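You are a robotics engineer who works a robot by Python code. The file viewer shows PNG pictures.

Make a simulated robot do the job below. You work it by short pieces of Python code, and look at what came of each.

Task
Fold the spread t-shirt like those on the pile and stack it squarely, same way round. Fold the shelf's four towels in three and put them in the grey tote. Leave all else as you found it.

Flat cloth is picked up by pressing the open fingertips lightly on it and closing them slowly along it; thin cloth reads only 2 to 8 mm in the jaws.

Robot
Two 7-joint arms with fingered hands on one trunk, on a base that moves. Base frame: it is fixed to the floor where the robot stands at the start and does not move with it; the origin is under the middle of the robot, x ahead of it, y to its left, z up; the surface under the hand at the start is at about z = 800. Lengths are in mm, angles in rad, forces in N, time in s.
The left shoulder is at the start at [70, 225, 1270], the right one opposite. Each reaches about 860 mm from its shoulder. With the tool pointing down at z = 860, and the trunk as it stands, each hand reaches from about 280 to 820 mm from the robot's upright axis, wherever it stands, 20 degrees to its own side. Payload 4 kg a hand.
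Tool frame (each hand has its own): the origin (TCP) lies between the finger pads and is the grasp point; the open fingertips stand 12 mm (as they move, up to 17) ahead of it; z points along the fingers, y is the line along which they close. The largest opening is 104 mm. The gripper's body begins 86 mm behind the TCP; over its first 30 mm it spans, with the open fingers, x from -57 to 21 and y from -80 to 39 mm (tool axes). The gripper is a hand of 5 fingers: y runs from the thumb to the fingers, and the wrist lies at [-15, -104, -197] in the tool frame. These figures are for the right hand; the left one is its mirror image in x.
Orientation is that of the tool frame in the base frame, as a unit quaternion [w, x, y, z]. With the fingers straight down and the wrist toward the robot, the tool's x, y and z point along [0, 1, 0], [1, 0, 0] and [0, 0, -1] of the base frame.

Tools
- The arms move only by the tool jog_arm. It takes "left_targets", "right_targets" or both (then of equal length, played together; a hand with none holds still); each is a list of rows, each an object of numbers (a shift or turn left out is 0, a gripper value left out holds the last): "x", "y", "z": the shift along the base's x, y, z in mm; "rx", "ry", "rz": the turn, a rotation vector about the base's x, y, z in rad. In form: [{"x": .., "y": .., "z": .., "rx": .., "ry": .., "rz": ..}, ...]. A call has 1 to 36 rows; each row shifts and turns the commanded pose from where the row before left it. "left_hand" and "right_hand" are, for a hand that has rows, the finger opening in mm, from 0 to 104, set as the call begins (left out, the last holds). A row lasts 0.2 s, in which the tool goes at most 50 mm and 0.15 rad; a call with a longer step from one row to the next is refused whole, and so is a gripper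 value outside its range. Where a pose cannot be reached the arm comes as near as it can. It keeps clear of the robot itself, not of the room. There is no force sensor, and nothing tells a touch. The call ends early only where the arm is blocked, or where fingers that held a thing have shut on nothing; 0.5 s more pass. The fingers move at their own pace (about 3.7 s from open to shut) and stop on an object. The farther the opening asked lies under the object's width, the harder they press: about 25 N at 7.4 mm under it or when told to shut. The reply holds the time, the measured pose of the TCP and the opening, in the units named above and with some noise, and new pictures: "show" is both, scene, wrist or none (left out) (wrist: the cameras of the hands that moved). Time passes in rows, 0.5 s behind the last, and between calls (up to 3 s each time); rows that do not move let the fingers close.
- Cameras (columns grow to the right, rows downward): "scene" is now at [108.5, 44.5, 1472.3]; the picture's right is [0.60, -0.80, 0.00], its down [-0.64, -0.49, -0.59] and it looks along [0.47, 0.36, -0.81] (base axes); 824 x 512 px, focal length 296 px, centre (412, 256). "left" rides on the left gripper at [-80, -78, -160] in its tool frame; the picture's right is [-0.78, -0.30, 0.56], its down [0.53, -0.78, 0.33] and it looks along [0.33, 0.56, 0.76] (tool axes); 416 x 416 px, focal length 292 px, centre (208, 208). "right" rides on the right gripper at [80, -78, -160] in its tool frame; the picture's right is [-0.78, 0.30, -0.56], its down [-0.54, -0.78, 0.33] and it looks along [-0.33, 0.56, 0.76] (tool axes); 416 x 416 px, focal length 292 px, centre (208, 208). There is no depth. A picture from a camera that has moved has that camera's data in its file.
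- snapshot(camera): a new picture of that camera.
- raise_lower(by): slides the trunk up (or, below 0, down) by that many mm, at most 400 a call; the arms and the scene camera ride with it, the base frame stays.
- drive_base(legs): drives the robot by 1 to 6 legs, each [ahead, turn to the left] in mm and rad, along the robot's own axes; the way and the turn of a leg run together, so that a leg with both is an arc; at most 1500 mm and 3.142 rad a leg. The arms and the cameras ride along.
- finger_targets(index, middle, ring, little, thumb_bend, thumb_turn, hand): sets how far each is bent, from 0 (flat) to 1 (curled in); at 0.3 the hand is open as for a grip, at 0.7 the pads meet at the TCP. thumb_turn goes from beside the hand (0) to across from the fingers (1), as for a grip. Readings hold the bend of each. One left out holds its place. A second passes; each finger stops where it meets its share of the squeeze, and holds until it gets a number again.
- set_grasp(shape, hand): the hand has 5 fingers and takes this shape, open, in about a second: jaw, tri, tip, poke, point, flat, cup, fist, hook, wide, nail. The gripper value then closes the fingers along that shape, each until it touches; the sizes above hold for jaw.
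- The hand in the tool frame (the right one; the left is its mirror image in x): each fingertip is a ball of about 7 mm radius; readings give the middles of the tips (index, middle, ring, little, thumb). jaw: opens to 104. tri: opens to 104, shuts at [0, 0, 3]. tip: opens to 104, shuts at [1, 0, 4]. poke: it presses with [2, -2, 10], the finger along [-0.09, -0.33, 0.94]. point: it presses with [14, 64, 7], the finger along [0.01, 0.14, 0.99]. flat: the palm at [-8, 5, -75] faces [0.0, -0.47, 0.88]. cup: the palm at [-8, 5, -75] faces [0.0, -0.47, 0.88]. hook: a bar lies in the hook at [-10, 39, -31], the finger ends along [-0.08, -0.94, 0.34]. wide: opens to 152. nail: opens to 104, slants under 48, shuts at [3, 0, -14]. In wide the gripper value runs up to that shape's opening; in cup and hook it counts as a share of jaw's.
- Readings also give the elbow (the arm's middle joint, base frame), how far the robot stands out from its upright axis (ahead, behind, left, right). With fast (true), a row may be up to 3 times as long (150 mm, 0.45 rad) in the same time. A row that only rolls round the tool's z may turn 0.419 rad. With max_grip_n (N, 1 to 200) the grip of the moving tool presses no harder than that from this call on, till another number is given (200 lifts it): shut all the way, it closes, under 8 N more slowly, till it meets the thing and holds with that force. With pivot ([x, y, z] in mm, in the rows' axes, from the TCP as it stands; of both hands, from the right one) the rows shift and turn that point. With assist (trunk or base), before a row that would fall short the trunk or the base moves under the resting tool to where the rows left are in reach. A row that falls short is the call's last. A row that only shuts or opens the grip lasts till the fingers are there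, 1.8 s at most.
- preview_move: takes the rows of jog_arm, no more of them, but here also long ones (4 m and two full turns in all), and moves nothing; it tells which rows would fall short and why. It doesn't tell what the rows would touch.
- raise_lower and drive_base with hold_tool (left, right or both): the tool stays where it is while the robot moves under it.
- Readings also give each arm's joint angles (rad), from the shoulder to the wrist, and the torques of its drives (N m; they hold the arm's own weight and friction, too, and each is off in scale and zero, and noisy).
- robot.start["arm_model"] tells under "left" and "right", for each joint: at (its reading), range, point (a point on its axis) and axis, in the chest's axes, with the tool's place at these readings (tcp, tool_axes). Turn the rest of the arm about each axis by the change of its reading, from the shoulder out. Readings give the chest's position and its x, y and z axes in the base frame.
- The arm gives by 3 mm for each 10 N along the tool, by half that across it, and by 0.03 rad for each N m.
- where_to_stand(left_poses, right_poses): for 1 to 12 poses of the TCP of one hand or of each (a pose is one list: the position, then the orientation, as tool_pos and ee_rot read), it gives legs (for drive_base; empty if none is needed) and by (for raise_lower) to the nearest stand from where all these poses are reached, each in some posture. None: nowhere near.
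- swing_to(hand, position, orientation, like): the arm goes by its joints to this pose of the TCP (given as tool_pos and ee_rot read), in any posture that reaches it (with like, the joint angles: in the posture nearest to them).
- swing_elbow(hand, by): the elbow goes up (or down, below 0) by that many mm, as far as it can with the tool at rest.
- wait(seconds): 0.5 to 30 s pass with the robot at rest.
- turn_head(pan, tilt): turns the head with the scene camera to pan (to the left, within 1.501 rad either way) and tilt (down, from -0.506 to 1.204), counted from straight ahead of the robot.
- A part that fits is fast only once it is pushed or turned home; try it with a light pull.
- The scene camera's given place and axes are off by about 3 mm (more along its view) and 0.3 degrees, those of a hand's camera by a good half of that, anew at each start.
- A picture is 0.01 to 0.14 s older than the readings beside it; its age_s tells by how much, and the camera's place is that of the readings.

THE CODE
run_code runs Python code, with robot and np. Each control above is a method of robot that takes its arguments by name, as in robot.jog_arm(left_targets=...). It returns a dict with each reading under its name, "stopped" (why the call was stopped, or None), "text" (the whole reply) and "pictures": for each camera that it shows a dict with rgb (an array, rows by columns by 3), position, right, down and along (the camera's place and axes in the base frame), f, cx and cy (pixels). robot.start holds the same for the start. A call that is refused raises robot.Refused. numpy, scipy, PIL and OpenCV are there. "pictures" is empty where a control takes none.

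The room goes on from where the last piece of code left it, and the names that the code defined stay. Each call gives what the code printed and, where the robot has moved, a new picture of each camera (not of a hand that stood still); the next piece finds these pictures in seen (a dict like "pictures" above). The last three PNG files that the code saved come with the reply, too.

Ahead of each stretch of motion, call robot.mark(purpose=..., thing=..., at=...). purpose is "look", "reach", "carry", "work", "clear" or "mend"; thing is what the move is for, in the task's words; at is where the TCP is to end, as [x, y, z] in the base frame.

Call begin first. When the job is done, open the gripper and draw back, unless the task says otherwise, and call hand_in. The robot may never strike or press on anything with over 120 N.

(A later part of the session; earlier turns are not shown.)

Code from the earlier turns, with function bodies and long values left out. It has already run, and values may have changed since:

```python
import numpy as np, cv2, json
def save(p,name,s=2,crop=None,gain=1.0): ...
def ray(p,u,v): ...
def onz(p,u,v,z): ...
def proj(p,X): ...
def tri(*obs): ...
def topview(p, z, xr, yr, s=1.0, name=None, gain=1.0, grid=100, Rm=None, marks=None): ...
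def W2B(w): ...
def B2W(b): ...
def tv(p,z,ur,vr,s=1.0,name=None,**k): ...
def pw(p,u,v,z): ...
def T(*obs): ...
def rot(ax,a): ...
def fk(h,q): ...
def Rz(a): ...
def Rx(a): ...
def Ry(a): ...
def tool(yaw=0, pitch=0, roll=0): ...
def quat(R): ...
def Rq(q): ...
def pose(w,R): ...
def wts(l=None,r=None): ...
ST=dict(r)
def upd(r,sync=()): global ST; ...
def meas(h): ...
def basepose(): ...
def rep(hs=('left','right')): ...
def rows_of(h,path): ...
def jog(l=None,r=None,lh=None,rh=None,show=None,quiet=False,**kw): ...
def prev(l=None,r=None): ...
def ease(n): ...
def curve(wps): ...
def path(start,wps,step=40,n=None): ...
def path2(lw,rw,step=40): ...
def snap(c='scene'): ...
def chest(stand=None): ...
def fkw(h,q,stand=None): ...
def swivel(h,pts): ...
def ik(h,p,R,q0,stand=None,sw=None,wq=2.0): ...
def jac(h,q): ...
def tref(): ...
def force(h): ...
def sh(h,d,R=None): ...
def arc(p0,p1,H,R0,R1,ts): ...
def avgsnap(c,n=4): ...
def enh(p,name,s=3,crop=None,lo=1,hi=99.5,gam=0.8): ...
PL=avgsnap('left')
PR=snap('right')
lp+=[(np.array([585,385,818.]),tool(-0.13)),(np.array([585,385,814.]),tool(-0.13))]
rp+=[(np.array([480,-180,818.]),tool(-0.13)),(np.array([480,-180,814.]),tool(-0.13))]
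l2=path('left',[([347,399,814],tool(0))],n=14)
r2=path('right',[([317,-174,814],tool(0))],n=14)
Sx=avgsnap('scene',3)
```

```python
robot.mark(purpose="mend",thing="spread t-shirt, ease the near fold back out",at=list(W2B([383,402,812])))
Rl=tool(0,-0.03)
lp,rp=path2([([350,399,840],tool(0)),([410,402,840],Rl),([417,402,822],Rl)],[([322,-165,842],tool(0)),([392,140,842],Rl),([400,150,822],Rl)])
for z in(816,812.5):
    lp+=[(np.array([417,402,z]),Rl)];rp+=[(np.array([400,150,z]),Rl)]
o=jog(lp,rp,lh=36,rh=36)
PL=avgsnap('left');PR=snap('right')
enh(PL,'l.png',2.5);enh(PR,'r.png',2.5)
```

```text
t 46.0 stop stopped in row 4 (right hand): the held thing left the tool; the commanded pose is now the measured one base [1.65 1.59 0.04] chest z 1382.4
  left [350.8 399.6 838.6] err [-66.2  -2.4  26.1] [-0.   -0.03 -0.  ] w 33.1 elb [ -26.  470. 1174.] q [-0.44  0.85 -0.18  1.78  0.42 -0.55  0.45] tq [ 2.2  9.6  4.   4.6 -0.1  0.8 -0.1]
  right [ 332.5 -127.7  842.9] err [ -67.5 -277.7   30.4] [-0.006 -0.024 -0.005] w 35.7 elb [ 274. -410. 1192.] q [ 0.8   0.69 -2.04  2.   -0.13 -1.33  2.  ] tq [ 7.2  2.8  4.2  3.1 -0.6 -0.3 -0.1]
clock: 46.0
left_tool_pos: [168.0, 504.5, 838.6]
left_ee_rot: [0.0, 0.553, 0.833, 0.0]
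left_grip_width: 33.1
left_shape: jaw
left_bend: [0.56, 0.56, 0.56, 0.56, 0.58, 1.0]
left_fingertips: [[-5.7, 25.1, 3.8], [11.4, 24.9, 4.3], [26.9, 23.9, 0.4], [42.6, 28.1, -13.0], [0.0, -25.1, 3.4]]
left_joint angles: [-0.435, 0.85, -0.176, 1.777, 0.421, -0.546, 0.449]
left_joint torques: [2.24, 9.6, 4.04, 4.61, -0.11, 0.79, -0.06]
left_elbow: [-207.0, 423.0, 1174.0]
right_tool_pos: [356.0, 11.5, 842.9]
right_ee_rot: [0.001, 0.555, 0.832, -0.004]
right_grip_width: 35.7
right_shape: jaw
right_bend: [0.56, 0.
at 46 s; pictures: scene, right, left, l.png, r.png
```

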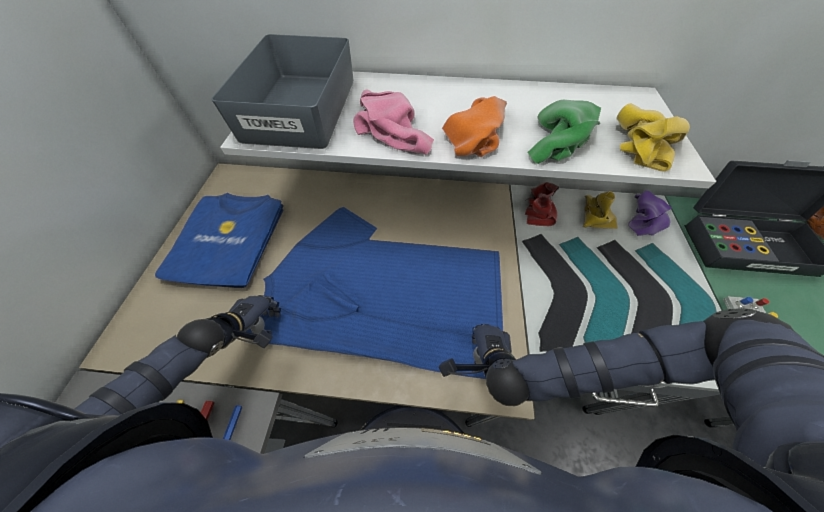

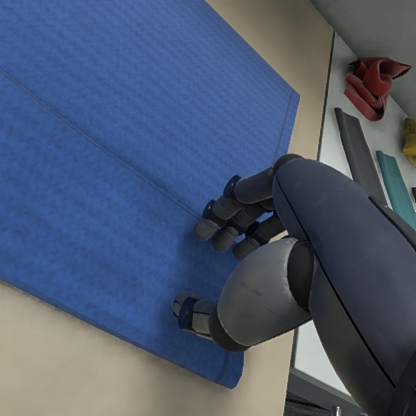

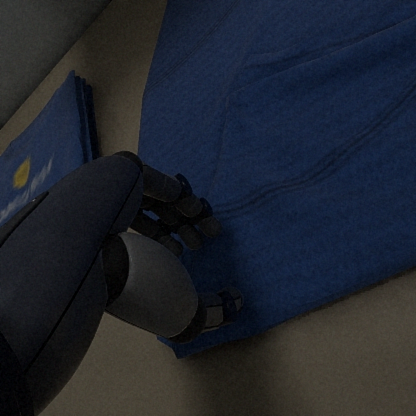

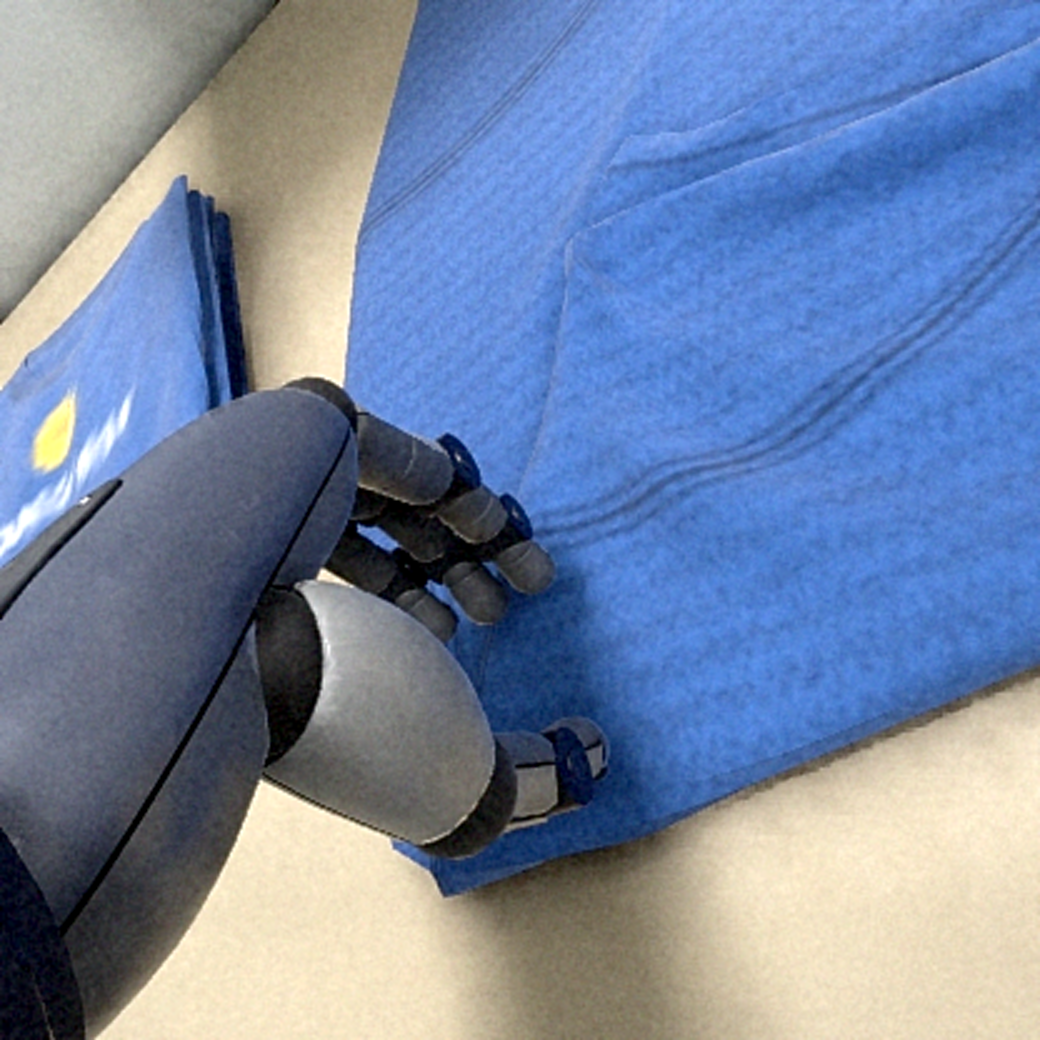

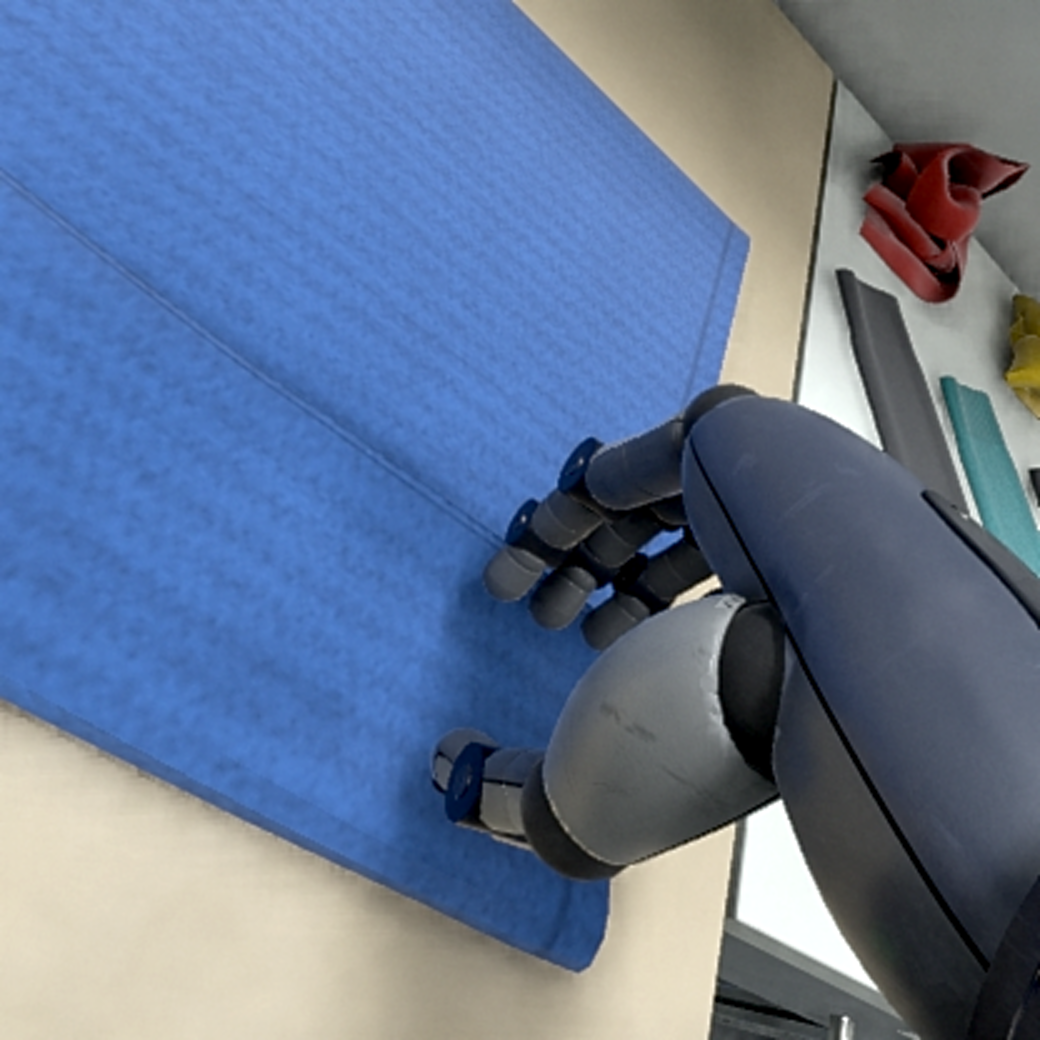

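```python
_=tv(PL,805,(270,580),(150,520),3,'t1.png',gain=3.5,grid=20)
```

```text
at 46 s; pictures: t1.png
```

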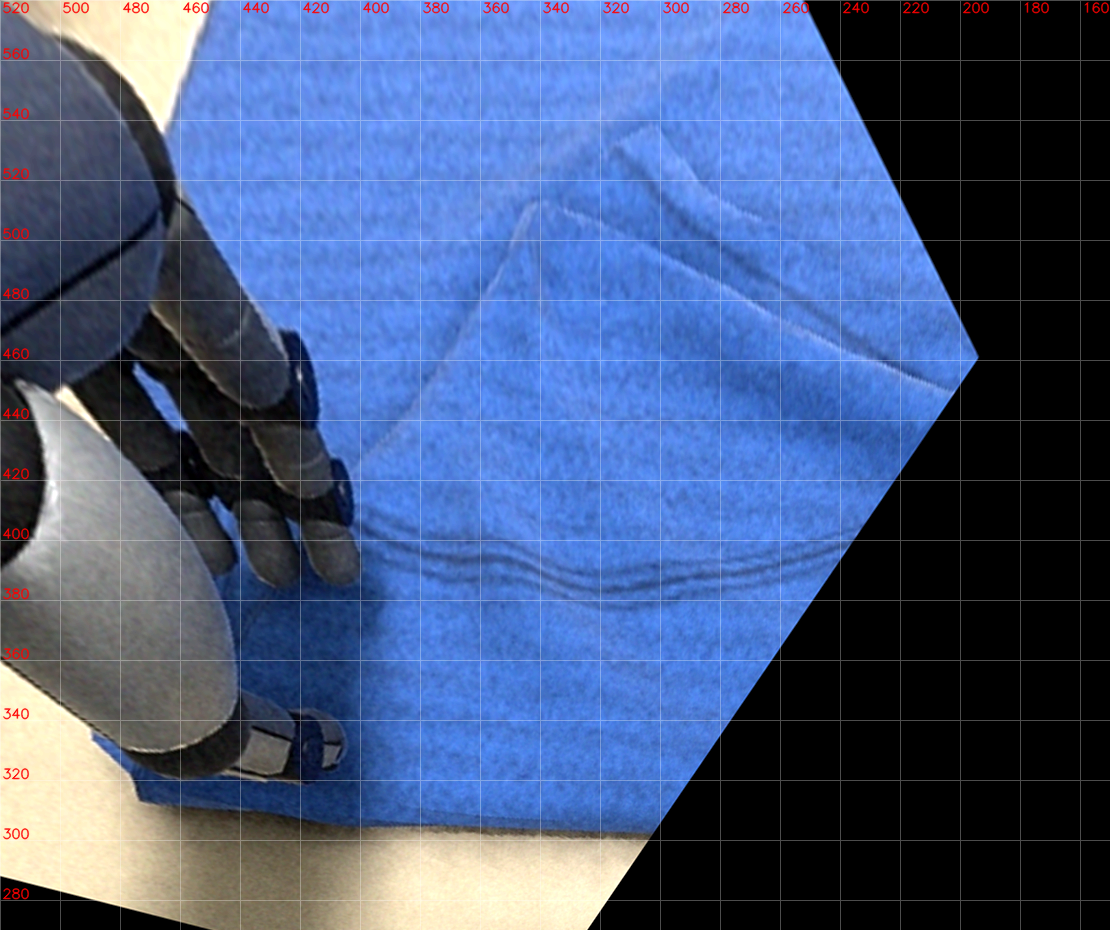

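```python
lp,rp=path2([([412,402,838],Rl),([423,402,822],Rl)],[([392,135,840],Rl),([401,150,822],Rl)])
for z in(816,812.5):
    lp+=[(np.array([423,402,z]),Rl)];rp+=[(np.array([401,150,z]),Rl)]
o=jog(lp,rp)
print(ST['left_fingertips'],ST['right_fingertips'])
lp=[sh('left',[-2.75*(i+1),0,-0.08*(i+1)]) for i in range(6)];rp=[sh('right',[-1.9*(i+1),0,0]) for i in range(6)]
o=jog(lp,rp,lh=69,rh=59)
print(ST['left_fingertips'],ST['right_fingertips'])
PL=avgsnap('left');Sx=avgsnap('scene',3)
enh(PL,'l.png',2.5)
_=tv(Sx,804,(180,900),(-300,550),1.6,'t0.png',gain=1.5,grid=50)
```

```text
t 48.9 stop None base [1.65 1.59 0.04] chest z 1382.6
  left [423. 401. 815.] err [-0.  -1.   2.5] [-0.002 -0.005 -0.003] w 33.1 elb [  45.  456. 1144.] q [-0.09  0.79 -0.36  1.52  0.55 -0.58  0.31] tq [ 4.6  8.9  3.6  4.  -0.2  0.4 -0. ]
  right [401.1 150.1 814. ] err [0.1 0.1 1.5] [ 0.002 -0.004  0.004] w 36.2 elb [ 269. -156. 1119.] q [ 0.63 -0.11 -1.66  1.15  0.02 -1.29  1.68] tq [ 7.8 -5.3  3.7  3.  -0.5  0.  -0. ]
[[-5.7, 25.1, 3.8], [11.4, 24.9, 4.3], [26.9, 23.9, 0.4], [42.6, 28.1, -13.0], [0.0, -26.0, 2.9]] [[5.1, 25.3, 3.6], [-11.2, 25.4, 4.4], [-27.1, 24.1, -0.6], [-43.3, 26.5, -12.0], [-0.7, -25.8, 3.6]]
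t 50.7 stop None base [1.74 1.55 0.04] chest z 1382.4
  left [406.7 400.4 813.8] err [ 0.2 -1.6  1.8] [-0.003 -0.008 -0.003] w 31.8 elb [  30.  458. 1148.] q [-0.16  0.8  -0.34  1.56  0.52 -0.57  0.34] tq [ 3.4  9.6  3.6  3.9 -0.1  0.  -0. ]
  right [389.3 149.4 813.1] err [-0.3 -0.6  0.6] [ 0.002 -0.004  0.002] w 31.4 elb [ 254. -160. 1108.] q [ 0.57 -0.1  -1.6   1.18 -0.04 -1.31  1.66] tq [ 7.5 -5.   3.6  3.2 -0.3 -0.1 -0.1]
[[-5.3, 18.6, 2.3], [10.5, 23.4, 3.0], [27.0, 21.8, 0.1], [42.6, 23.2, -12.1], [-0.9, -15.5, 1.1]] [[5.4, 20.7, 2.5], [-11.5, 23.9, 2.6], [-26.2, 21.7, -0.5], [-42.2, 22.5, -11.8], [1.3, -11.9, 0.8]]
at 51 s; pictures: scene, right, left, l.png, t0.png
```

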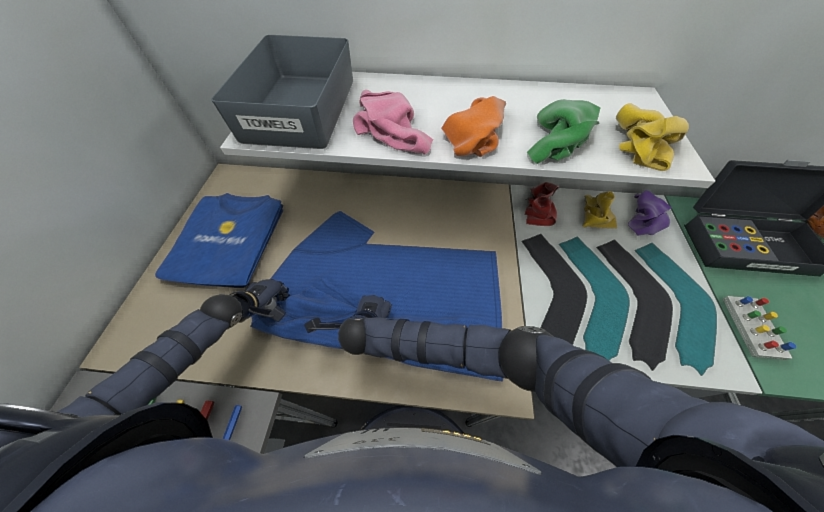

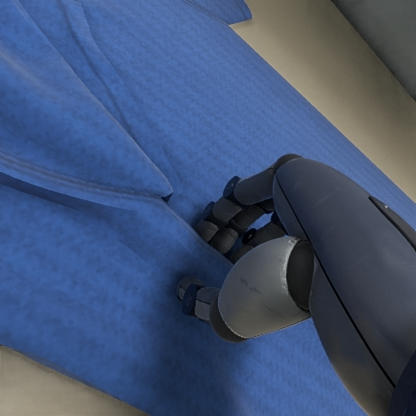

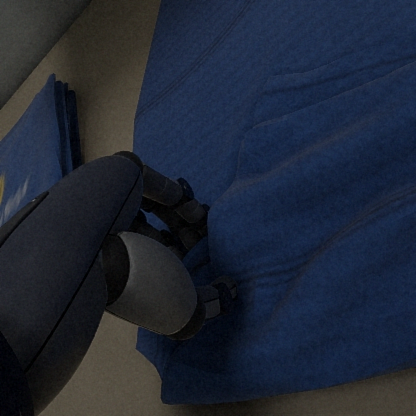

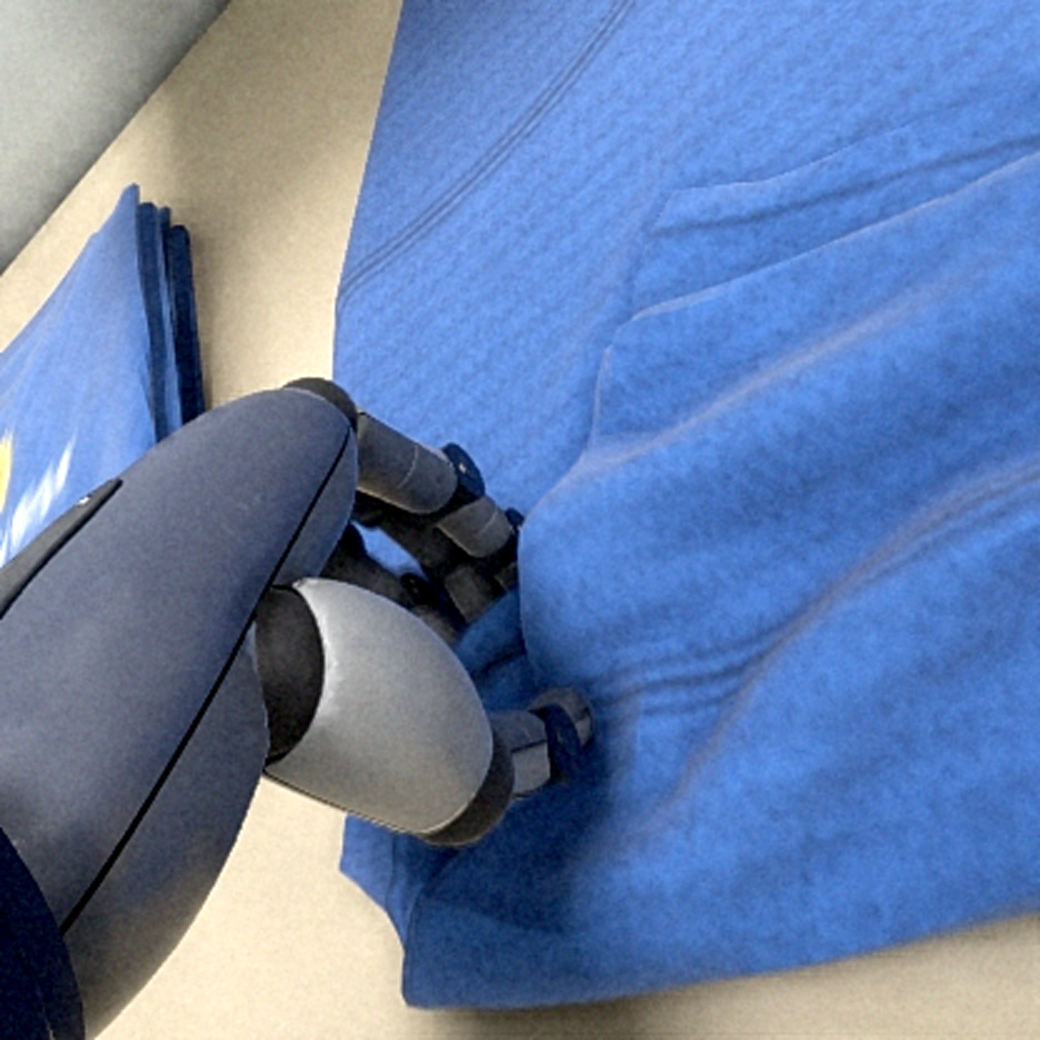

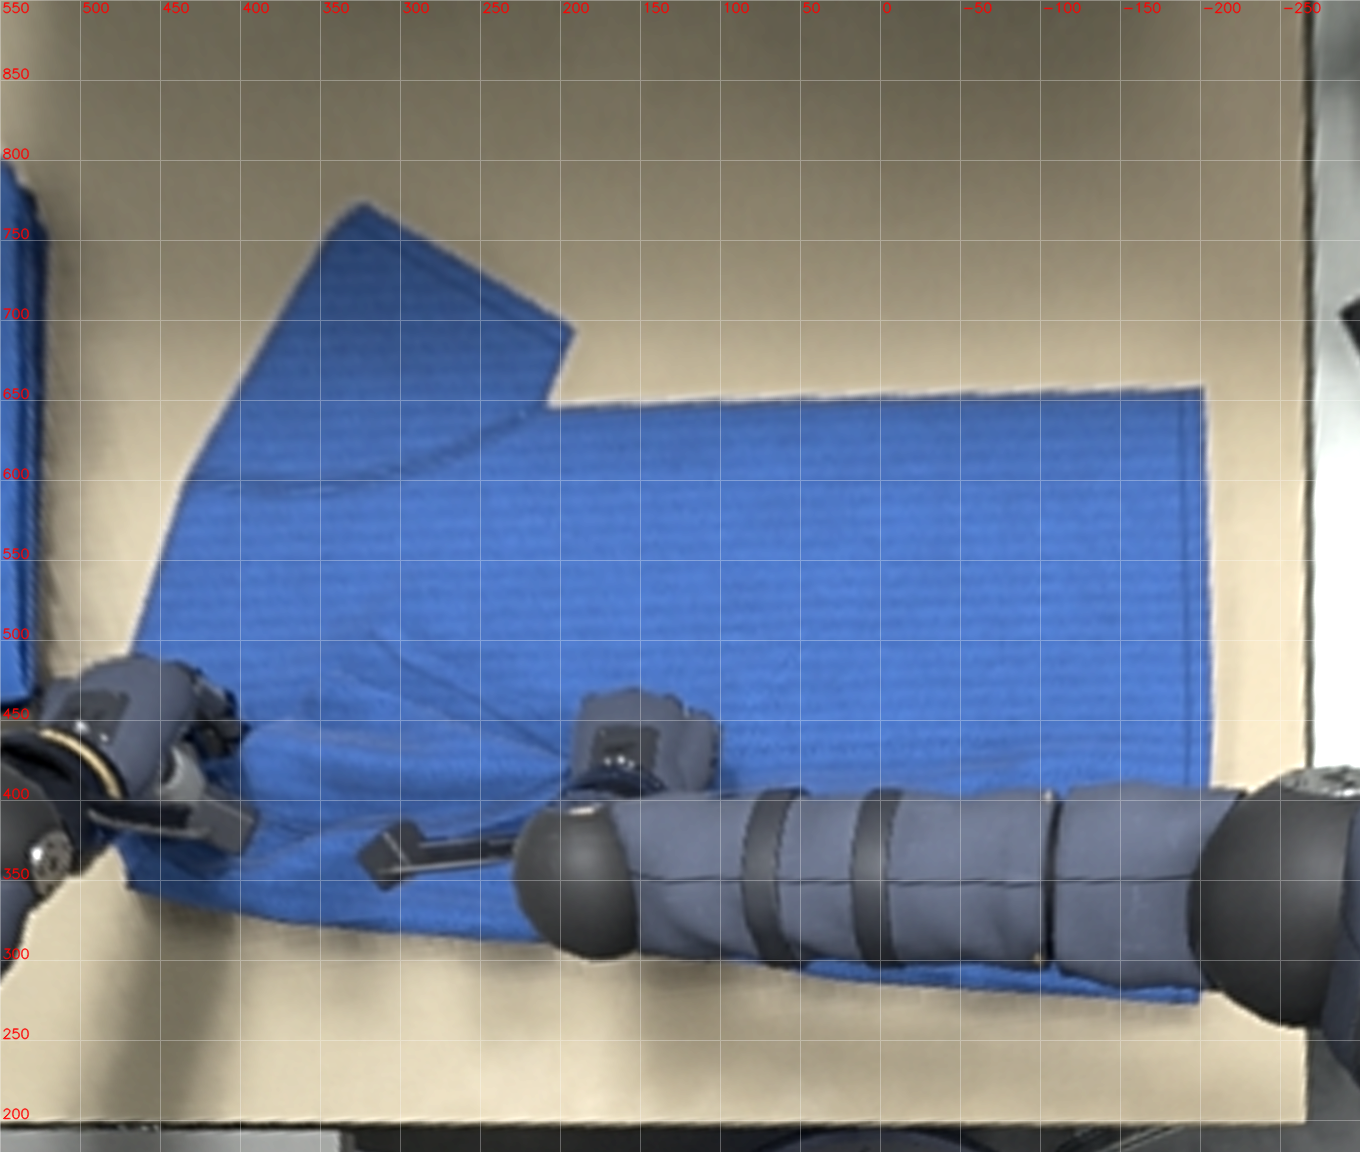

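```python
print(o['text'])
PR=snap('right');enh(PR,'r.png',2.5)
```

```text
clock: 50.7
left_tool_pos: [219.2, 526.9, 813.8]
left_ee_rot: [-0.005, 0.554, 0.832, -0.01]
left_grip_width: 31.8
left_shape: jaw
left_bend: [0.61, 0.57, 0.6, 0.59, 0.6, 1.0]
left_fingertips: [[-5.3, 18.6, 2.3], [10.5, 23.4, 3.0], [27.0, 21.8, 0.1], [42.6, 23.2, -12.1], [-0.9, -15.5, 1.1]]
left_joint angles: [-0.159, 0.799, -0.337, 1.562, 0.522, -0.567, 0.34]
left_joint torques: [3.45, 9.55, 3.61, 3.93, -0.09, 0.05, -0.01]
left_elbow: [-150.0, 434.0, 1148.0]
right_tool_pos: [300.7, 288.9, 813.1]
right_ee_rot: [-0.008, 0.552, 0.834, -0.01]
right_grip_width: 31.4
right_shape: jaw
right_bend: [0.6, 0.57, 0.59, 0.6, 0.62, 1.0]
right_fingertips: [[5.4, 20.7, 2.5], [-11.5, 23.9, 2.6], [-26.2, 21.7, -0.5], [-42.2, 22.5, -11.8], [1.3, -11.9, 0.8]]
right_joint angles: [0.572, -0.103, -1.604, 1.182, -0.044, -1.311, 1.655]
right_joint torques: [7.47, -4.95, 3.63, 3.23, -0.29, -0.13, -0.11]
right_elbow: [296.0, -49.0, 1108.0]
left joints allow a turn about the tool's z of: [0.349, -3.665]
right joints allow a turn about the tool's z of: [0.0, -1.396]
trunk travel left (down, up): [-877.0, 63.0]
robot x, y, heading: [1.0, 2.1, 0.444]
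stands out: [490.0, 270.0, 530.0, 310.0]
chest position: [-0.1, -0.2, 1382.4]
chest axes: [[0.9023, 0.4311, 0.0002], [-0.4311, 0.9023, 0.0001], [-0.0001, -0.0002, 1.0]]
head pan, tilt: [0.052, 1.0]
at 51 s; pictures: r.png
```

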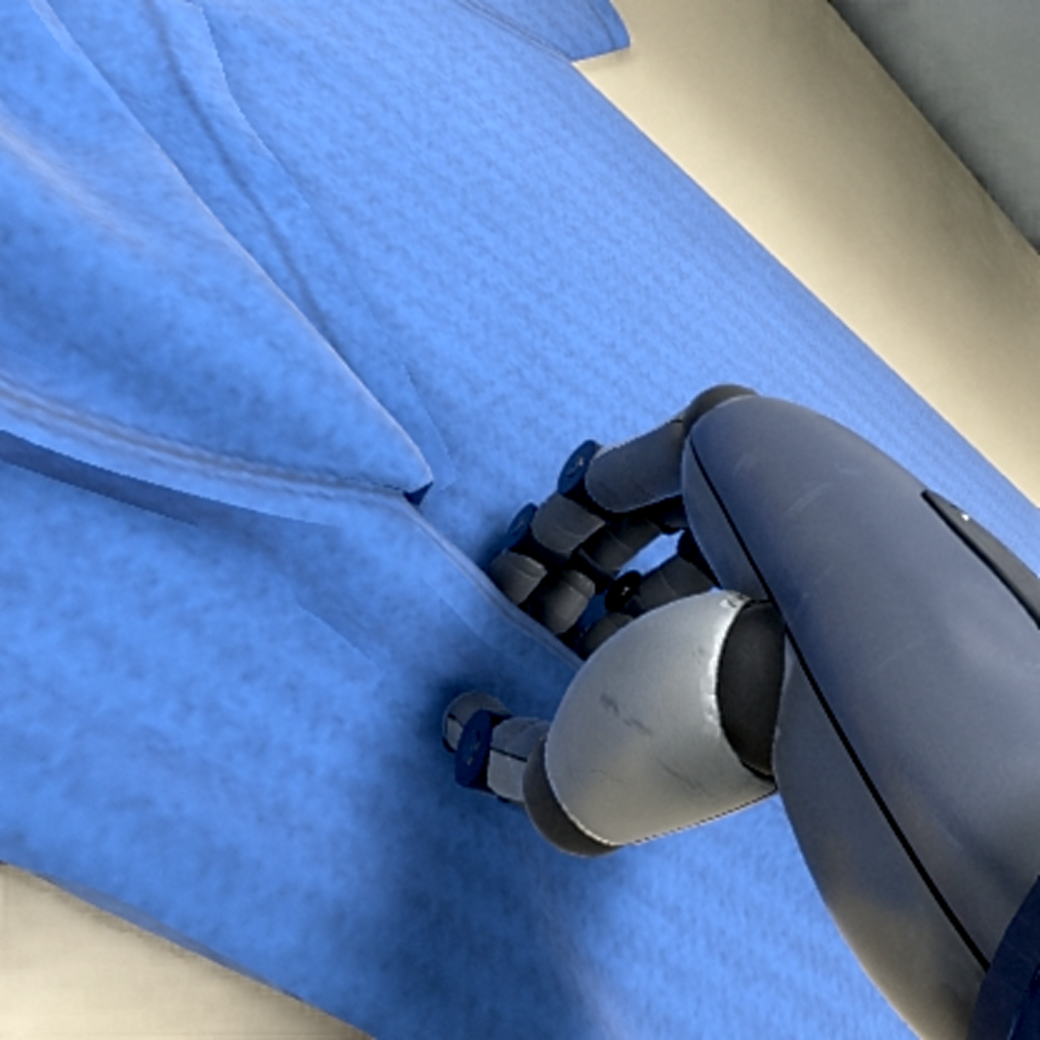

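```python
lp=[sh('left',d) for d in([6,0,2],[10,0,10],[10,0,25],[10,0,36])];rp=[sh('right',d) for d in([4,0,2],[7,0,10],[7,0,25],[7,0,36])]
o=jog(lp,rp,lh=40,rh=40)
print(ST['left_fingertips'],ST['right_fingertips'])
PL=avgsnap('left');PR=snap('right');Sx=avgsnap('scene',3)
enh(PL,'l.png',2.5);enh(PR,'r.png',2.5)
_=tv(Sx,804,(180,900),(-300,550),1.6,'t0.png',gain=1.5,grid=50)
```

```text
t 53.1 stop None base [1.65 1.59 0.04] chest z 1382.4
  left [416.4 400.7 848.1] err [-0.1 -1.3  0.1] [-0.003 -0.003 -0.003] w 39.7 elb [  32.  470. 1160.] q [-0.16  0.85 -0.31  1.66  0.55 -0.65  0.37] tq [ 5.4  9.5  5.1  4.5 -0.2  0.7 -0. ]
  right [396.1 149.7 848.7] err [-0.5 -0.3  0.2] [ 0.001 -0.003  0.002] w 41.1 elb [ 265. -168. 1113.] q [ 0.6  -0.08 -1.56  1.3  -0.02 -1.4   1.6 ] tq [ 8.3 -5.6  4.6  3.6 -0.6  0.  -0. ]
[[-6.2, 27.1, 4.3], [11.7, 26.6, 3.8], [27.3, 27.9, 0.5], [42.9, 30.6, -11.9], [0.4, -28.1, 2.8]] [[5.9, 27.4, 4.4], [-10.9, 27.8, 3.9], [-26.5, 27.1, -0.2], [-42.4, 29.7, -11.8], [-0.1, -27.8, 2.6]]
at 53 s; pictures: scene, right, left, l.png, r.png, t0.png
```

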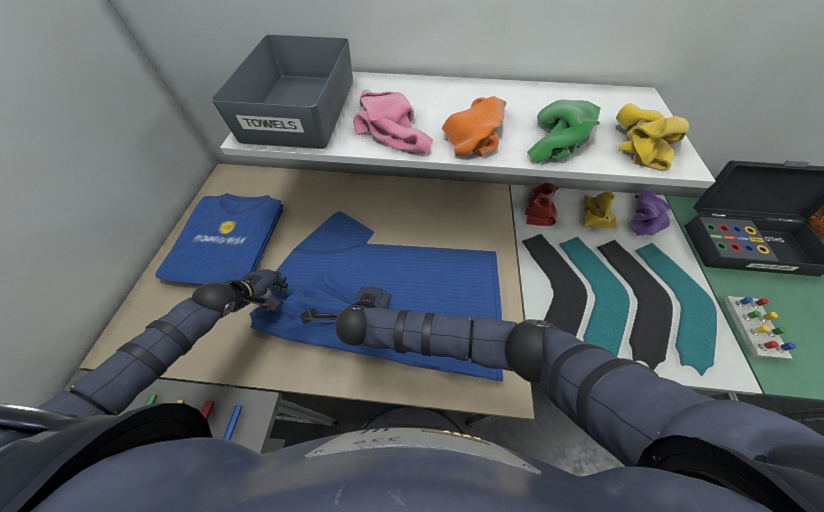

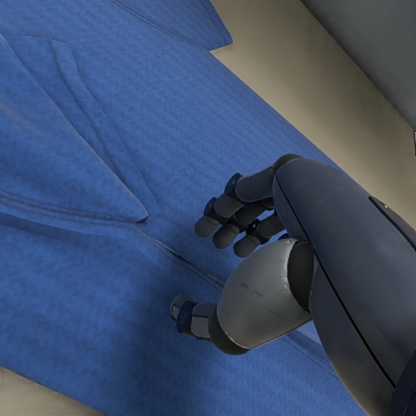

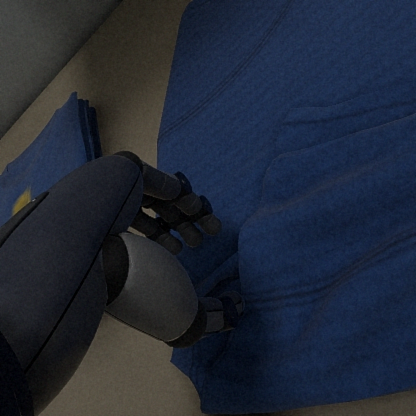

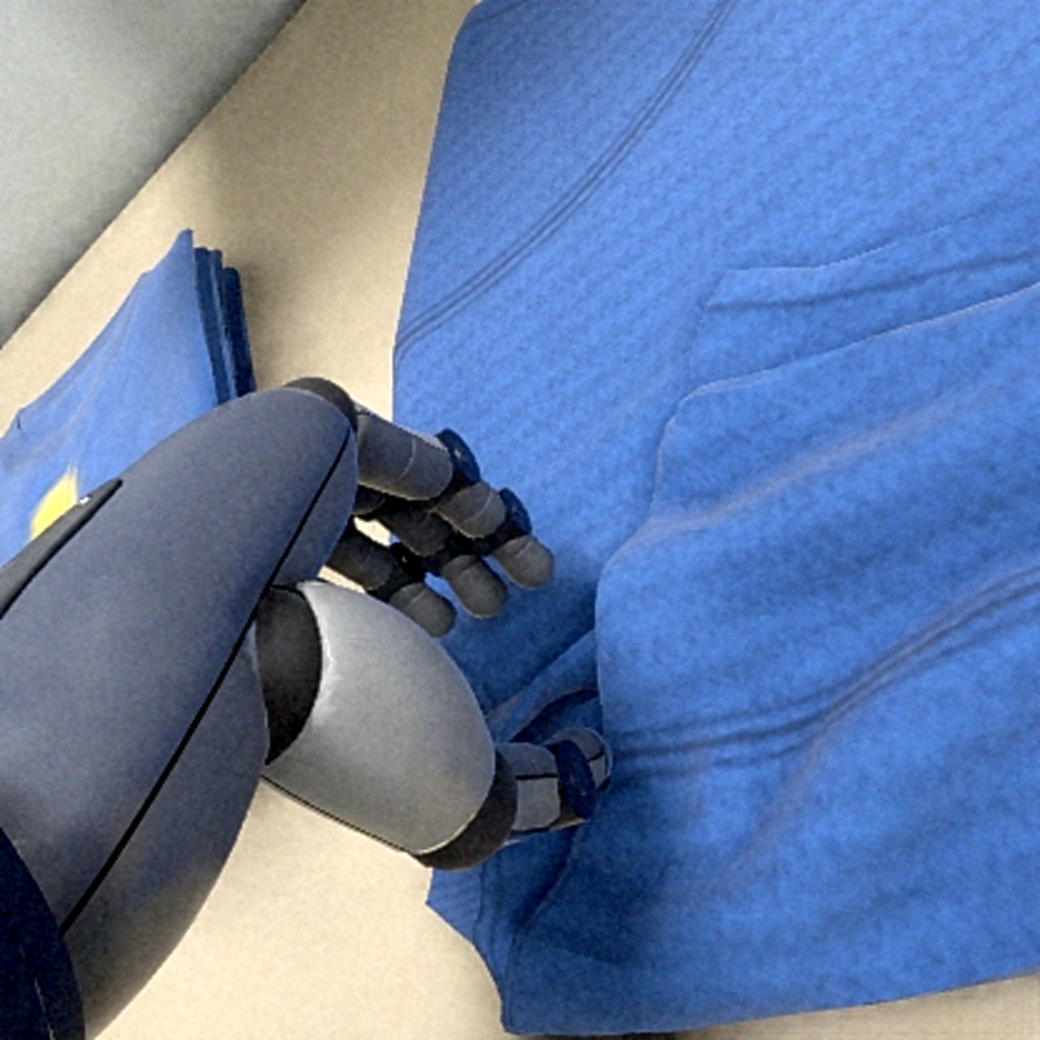

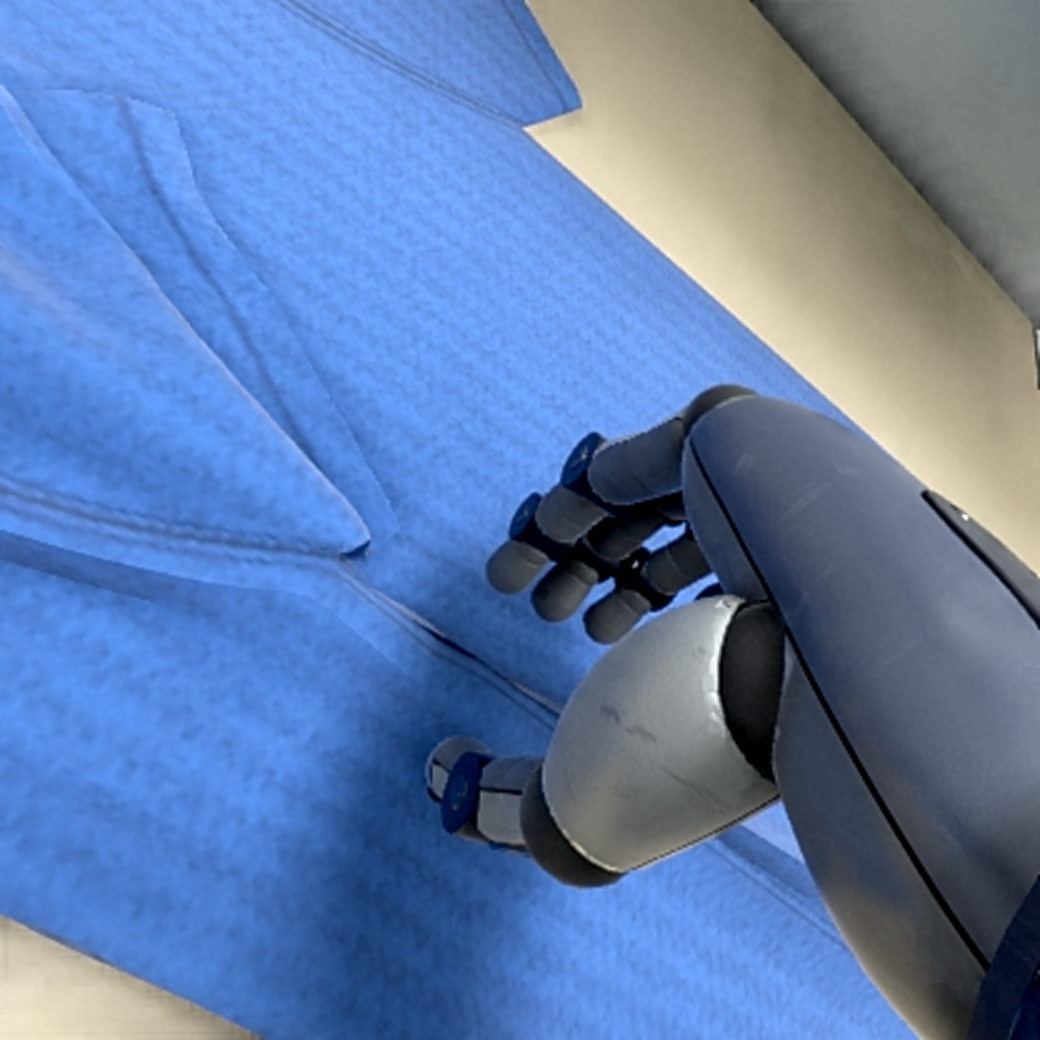

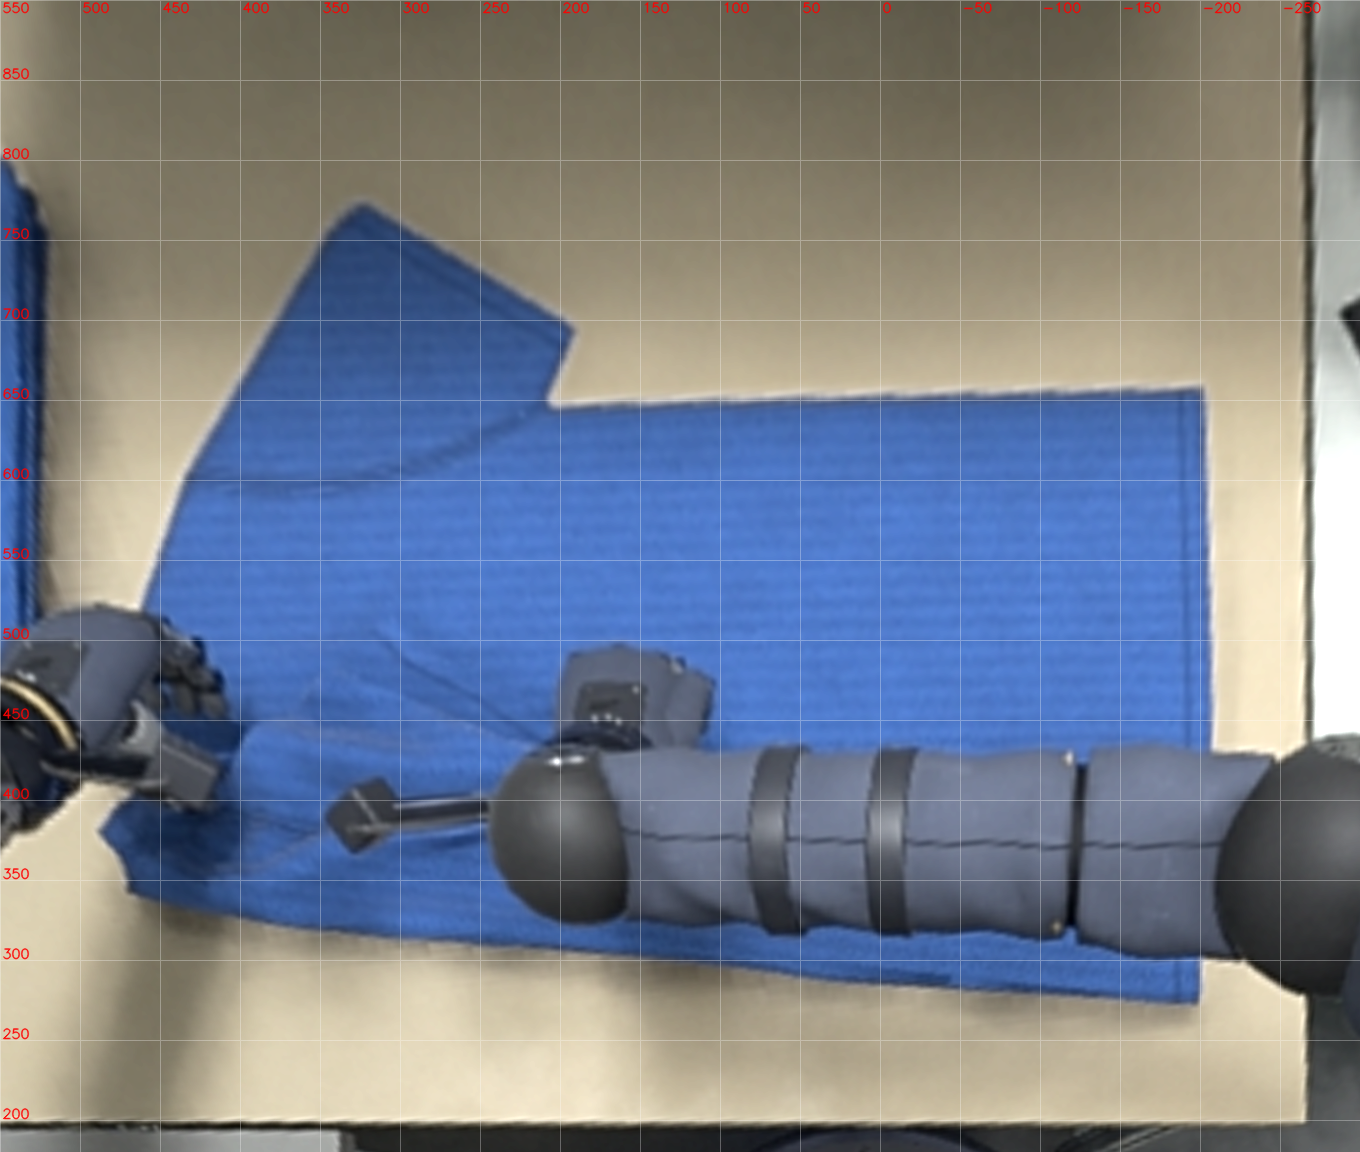

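```python
o=robot.raise_lower(by=-180,hold_tool='both');upd(o);rep()
Rp=tool(0.85,0.35);Rd=tool(-0.35,0)
lp,rp=path2([([380,388,850],Rd),([372,388,832],Rd)],[([500,290,860],tool(0.6,0.25)),([550,345,828],Rp)],step=30)
prev(lp+[(np.array([275,388,815.]),Rd)],rp+[(np.array([550,345,808.]),Rp)])
```

```text
t 56.2 stop None base [1.65 1.59 0.04] chest z 1203.5
  left [416.2 401.4 848.4] err [-0.3 -0.6  0.4] [-0.002 -0.002 -0.005] w 39.7 elb [  30.  533. 1080.] q [-0.28  1.19 -0.02  2.09  0.79 -0.95  0.55] tq [ 5.6 10.4  6.   3.  -0.4  0.7 -0. ]
  right [396.5 150.2 849.8] err [-0.1  0.2  1.3] [ 0.002 -0.004 -0.   ] w 41.1 elb [ 314. -167.  975.] q [ 0.79 -0.07 -1.4   1.74  0.16 -1.86  1.48] tq [ 8.9 -4.7  5.1  3.  -0.6  0.2 -0. ]
right hand would fall short: row 10, 11, 12 (row 10: the arm would meet the robot's body; short by 14.0 mm and 0.035 rad; the last pose is in reach with the trunk moved by -100.0 mm; with assist the robot looks for a place from which the rows are in reach)
left fingertips at the last pose, as now bent (base frame): [[130.0, 459.0, 811.0], [129.0, 476.0, 811.0], [129.0, 492.0, 815.0], [130.0, 508.0, 827.0], [75.0, 462.0, 812.0]]
right fingertips at the last pose, as now bent (base frame): [[375.0, 559.0, 814.0], [391.0, 553.0, 814.0], [406.0, 548.0, 818.0], [420.0, 541.0, 830.0], [364.0, 507.0, 796.0]]
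at 56 s; pictures: scene
```

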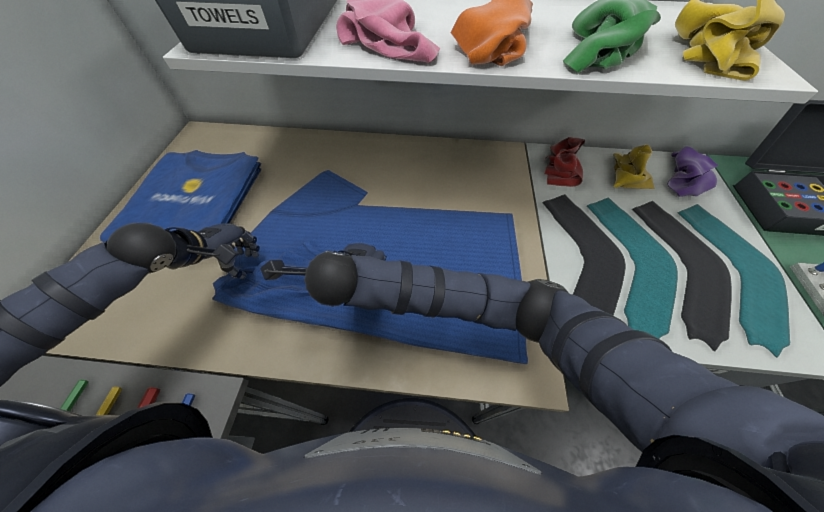

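```python
for pp,Rp in(([545,330,828],tool(0.95,0.5)),([545,315,828],tool(0.9,0.45)),([540,340,828],tool(1.0,0.6))):
    lp,rp=path2([([380,388,850],Rd),([372,388,832],Rd)],[([500,275,862],tool(0.65,0.35)),(pp,Rp)],step=30)
    prev(lp+[(np.array([275,388,815.]),Rd)],rp+[(np.array([pp[0],pp[1],812.]),Rp)])
```

```text
every row is in reach
left fingertips at the last pose, as now bent (base frame): [[129.0, 459.0, 811.0], [129.0, 476.0, 811.0], [129.0, 492.0, 815.0], [130.0, 508.0, 827.0], [74.0, 462.0, 812.0]]
right fingertips at the last pose, as now bent (base frame): [[373.0, 542.0, 822.0], [390.0, 538.0, 822.0], [405.0, 533.0, 825.0], [419.0, 526.0, 837.0], [369.0, 493.0, 796.0]]
every row is in reach
left fingertips at the last pose, as now bent (base frame): [[130.0, 459.0, 811.0], [129.0, 476.0, 811.0], [129.0, 492.0, 815.0], [130.0, 508.0, 827.0], [74.0, 462.0, 812.0]]
right fingertips at the last pose, as now bent (base frame): [[381.0, 528.0, 820.0], [397.0, 524.0, 820.0], [412.0, 519.0, 824.0], [426.0, 511.0, 836.0], [373.0, 479.0, 797.0]]
every row is in reach
left fingertips at the last pose, as now bent (base frame): [[130.0, 459.0, 811.0], [129.0, 476.0, 811.0], [129.0, 492.0, 815.0], [130.0, 508.0, 827.0], [74.0, 462.0, 812.0]]
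right fingertips at the last pose, as now bent (base frame): [[364.0, 548.0, 824.0], [380.0, 545.0, 824.0], [396.0, 541.0, 828.0], [410.0, 533.0, 839.0], [362.0, 502.0, 794.0]]
at 56 s; pictures: scene
```

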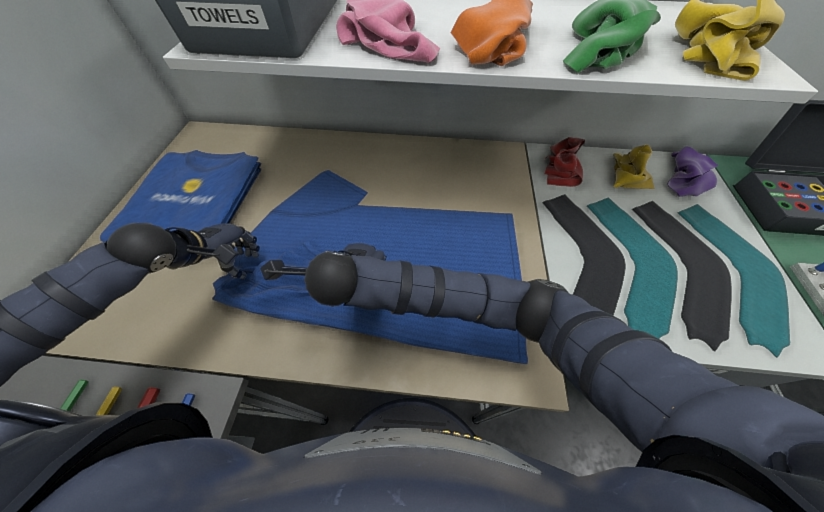

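```python
Rp=tool(0.95,0.5)
robot.mark(purpose="mend",thing="spread t-shirt, pin the back and draw the near flap out",at=list(W2B([275,388,815])))
lp,rp=path2([([380,388,852],Rd),([370,388,836],Rd)],[([500,280,864],tool(0.65,0.35)),([548,338,836],Rp)],step=30)
lp+=[(np.array([370,388,z]),Rd) for z in(826,819,815.)];rp+=[(np.array([548,338,z]),Rp) for z in(826,819,814.5)]
o=jog(lp,rp,lh=0,rh=0)
print(ST['left_fingertips'],ST['right_fingertips'])
PL=avgsnap('left');PR=snap('right');Sx=avgsnap('scene',3)
enh(PL,'l.png',2.5);enh(PR,'r.png',2.5)
_=tv(Sx,804,(180,900),(-300,550),1.6,'t0.png',gain=1.5,grid=50)
```

```text
t 59.9 stop None base [1.65 1.59 0.04] chest z 1202.8
  left [369.4 387.2 815.7] err [-0.6 -0.8  0.7] [-0.001 -0.003  0.002] w 0.0 elb [-1.000e+00  5.390e+02  1.109e+03] q [-0.64  1.24  0.16  2.09  1.01 -0.64  0.1 ] tq [ 2.5  9.5  5.2  2.6 -0.   0.5 -0. ]
  right [546.9 337.5 814.6] err [-1.1 -0.5  0.1] [0.001 0.001 0.005] w 0.0 elb [ 334.  -94. 1033.] q [ 0.99 -0.3  -1.61  0.79  0.07 -0.29  1.09] tq [11.3 -5.2  5.6  2.4 -0.3  0.5 -0.1]
[[-6.1, 2.5, 4.0], [8.9, 4.1, 3.7], [27.8, 0.2, 2.3], [42.8, 2.3, -11.9], [1.8, 0.5, -0.3]] [[6.8, 4.1, 3.7], [-10.6, 0.8, 2.4], [-27.3, 0.4, -0.2], [-43.9, 3.5, -11.7], [-0.1, -3.8, 2.4]]
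at 62 s; pictures: scene, right, left, l.png, r.png, t0.png
```

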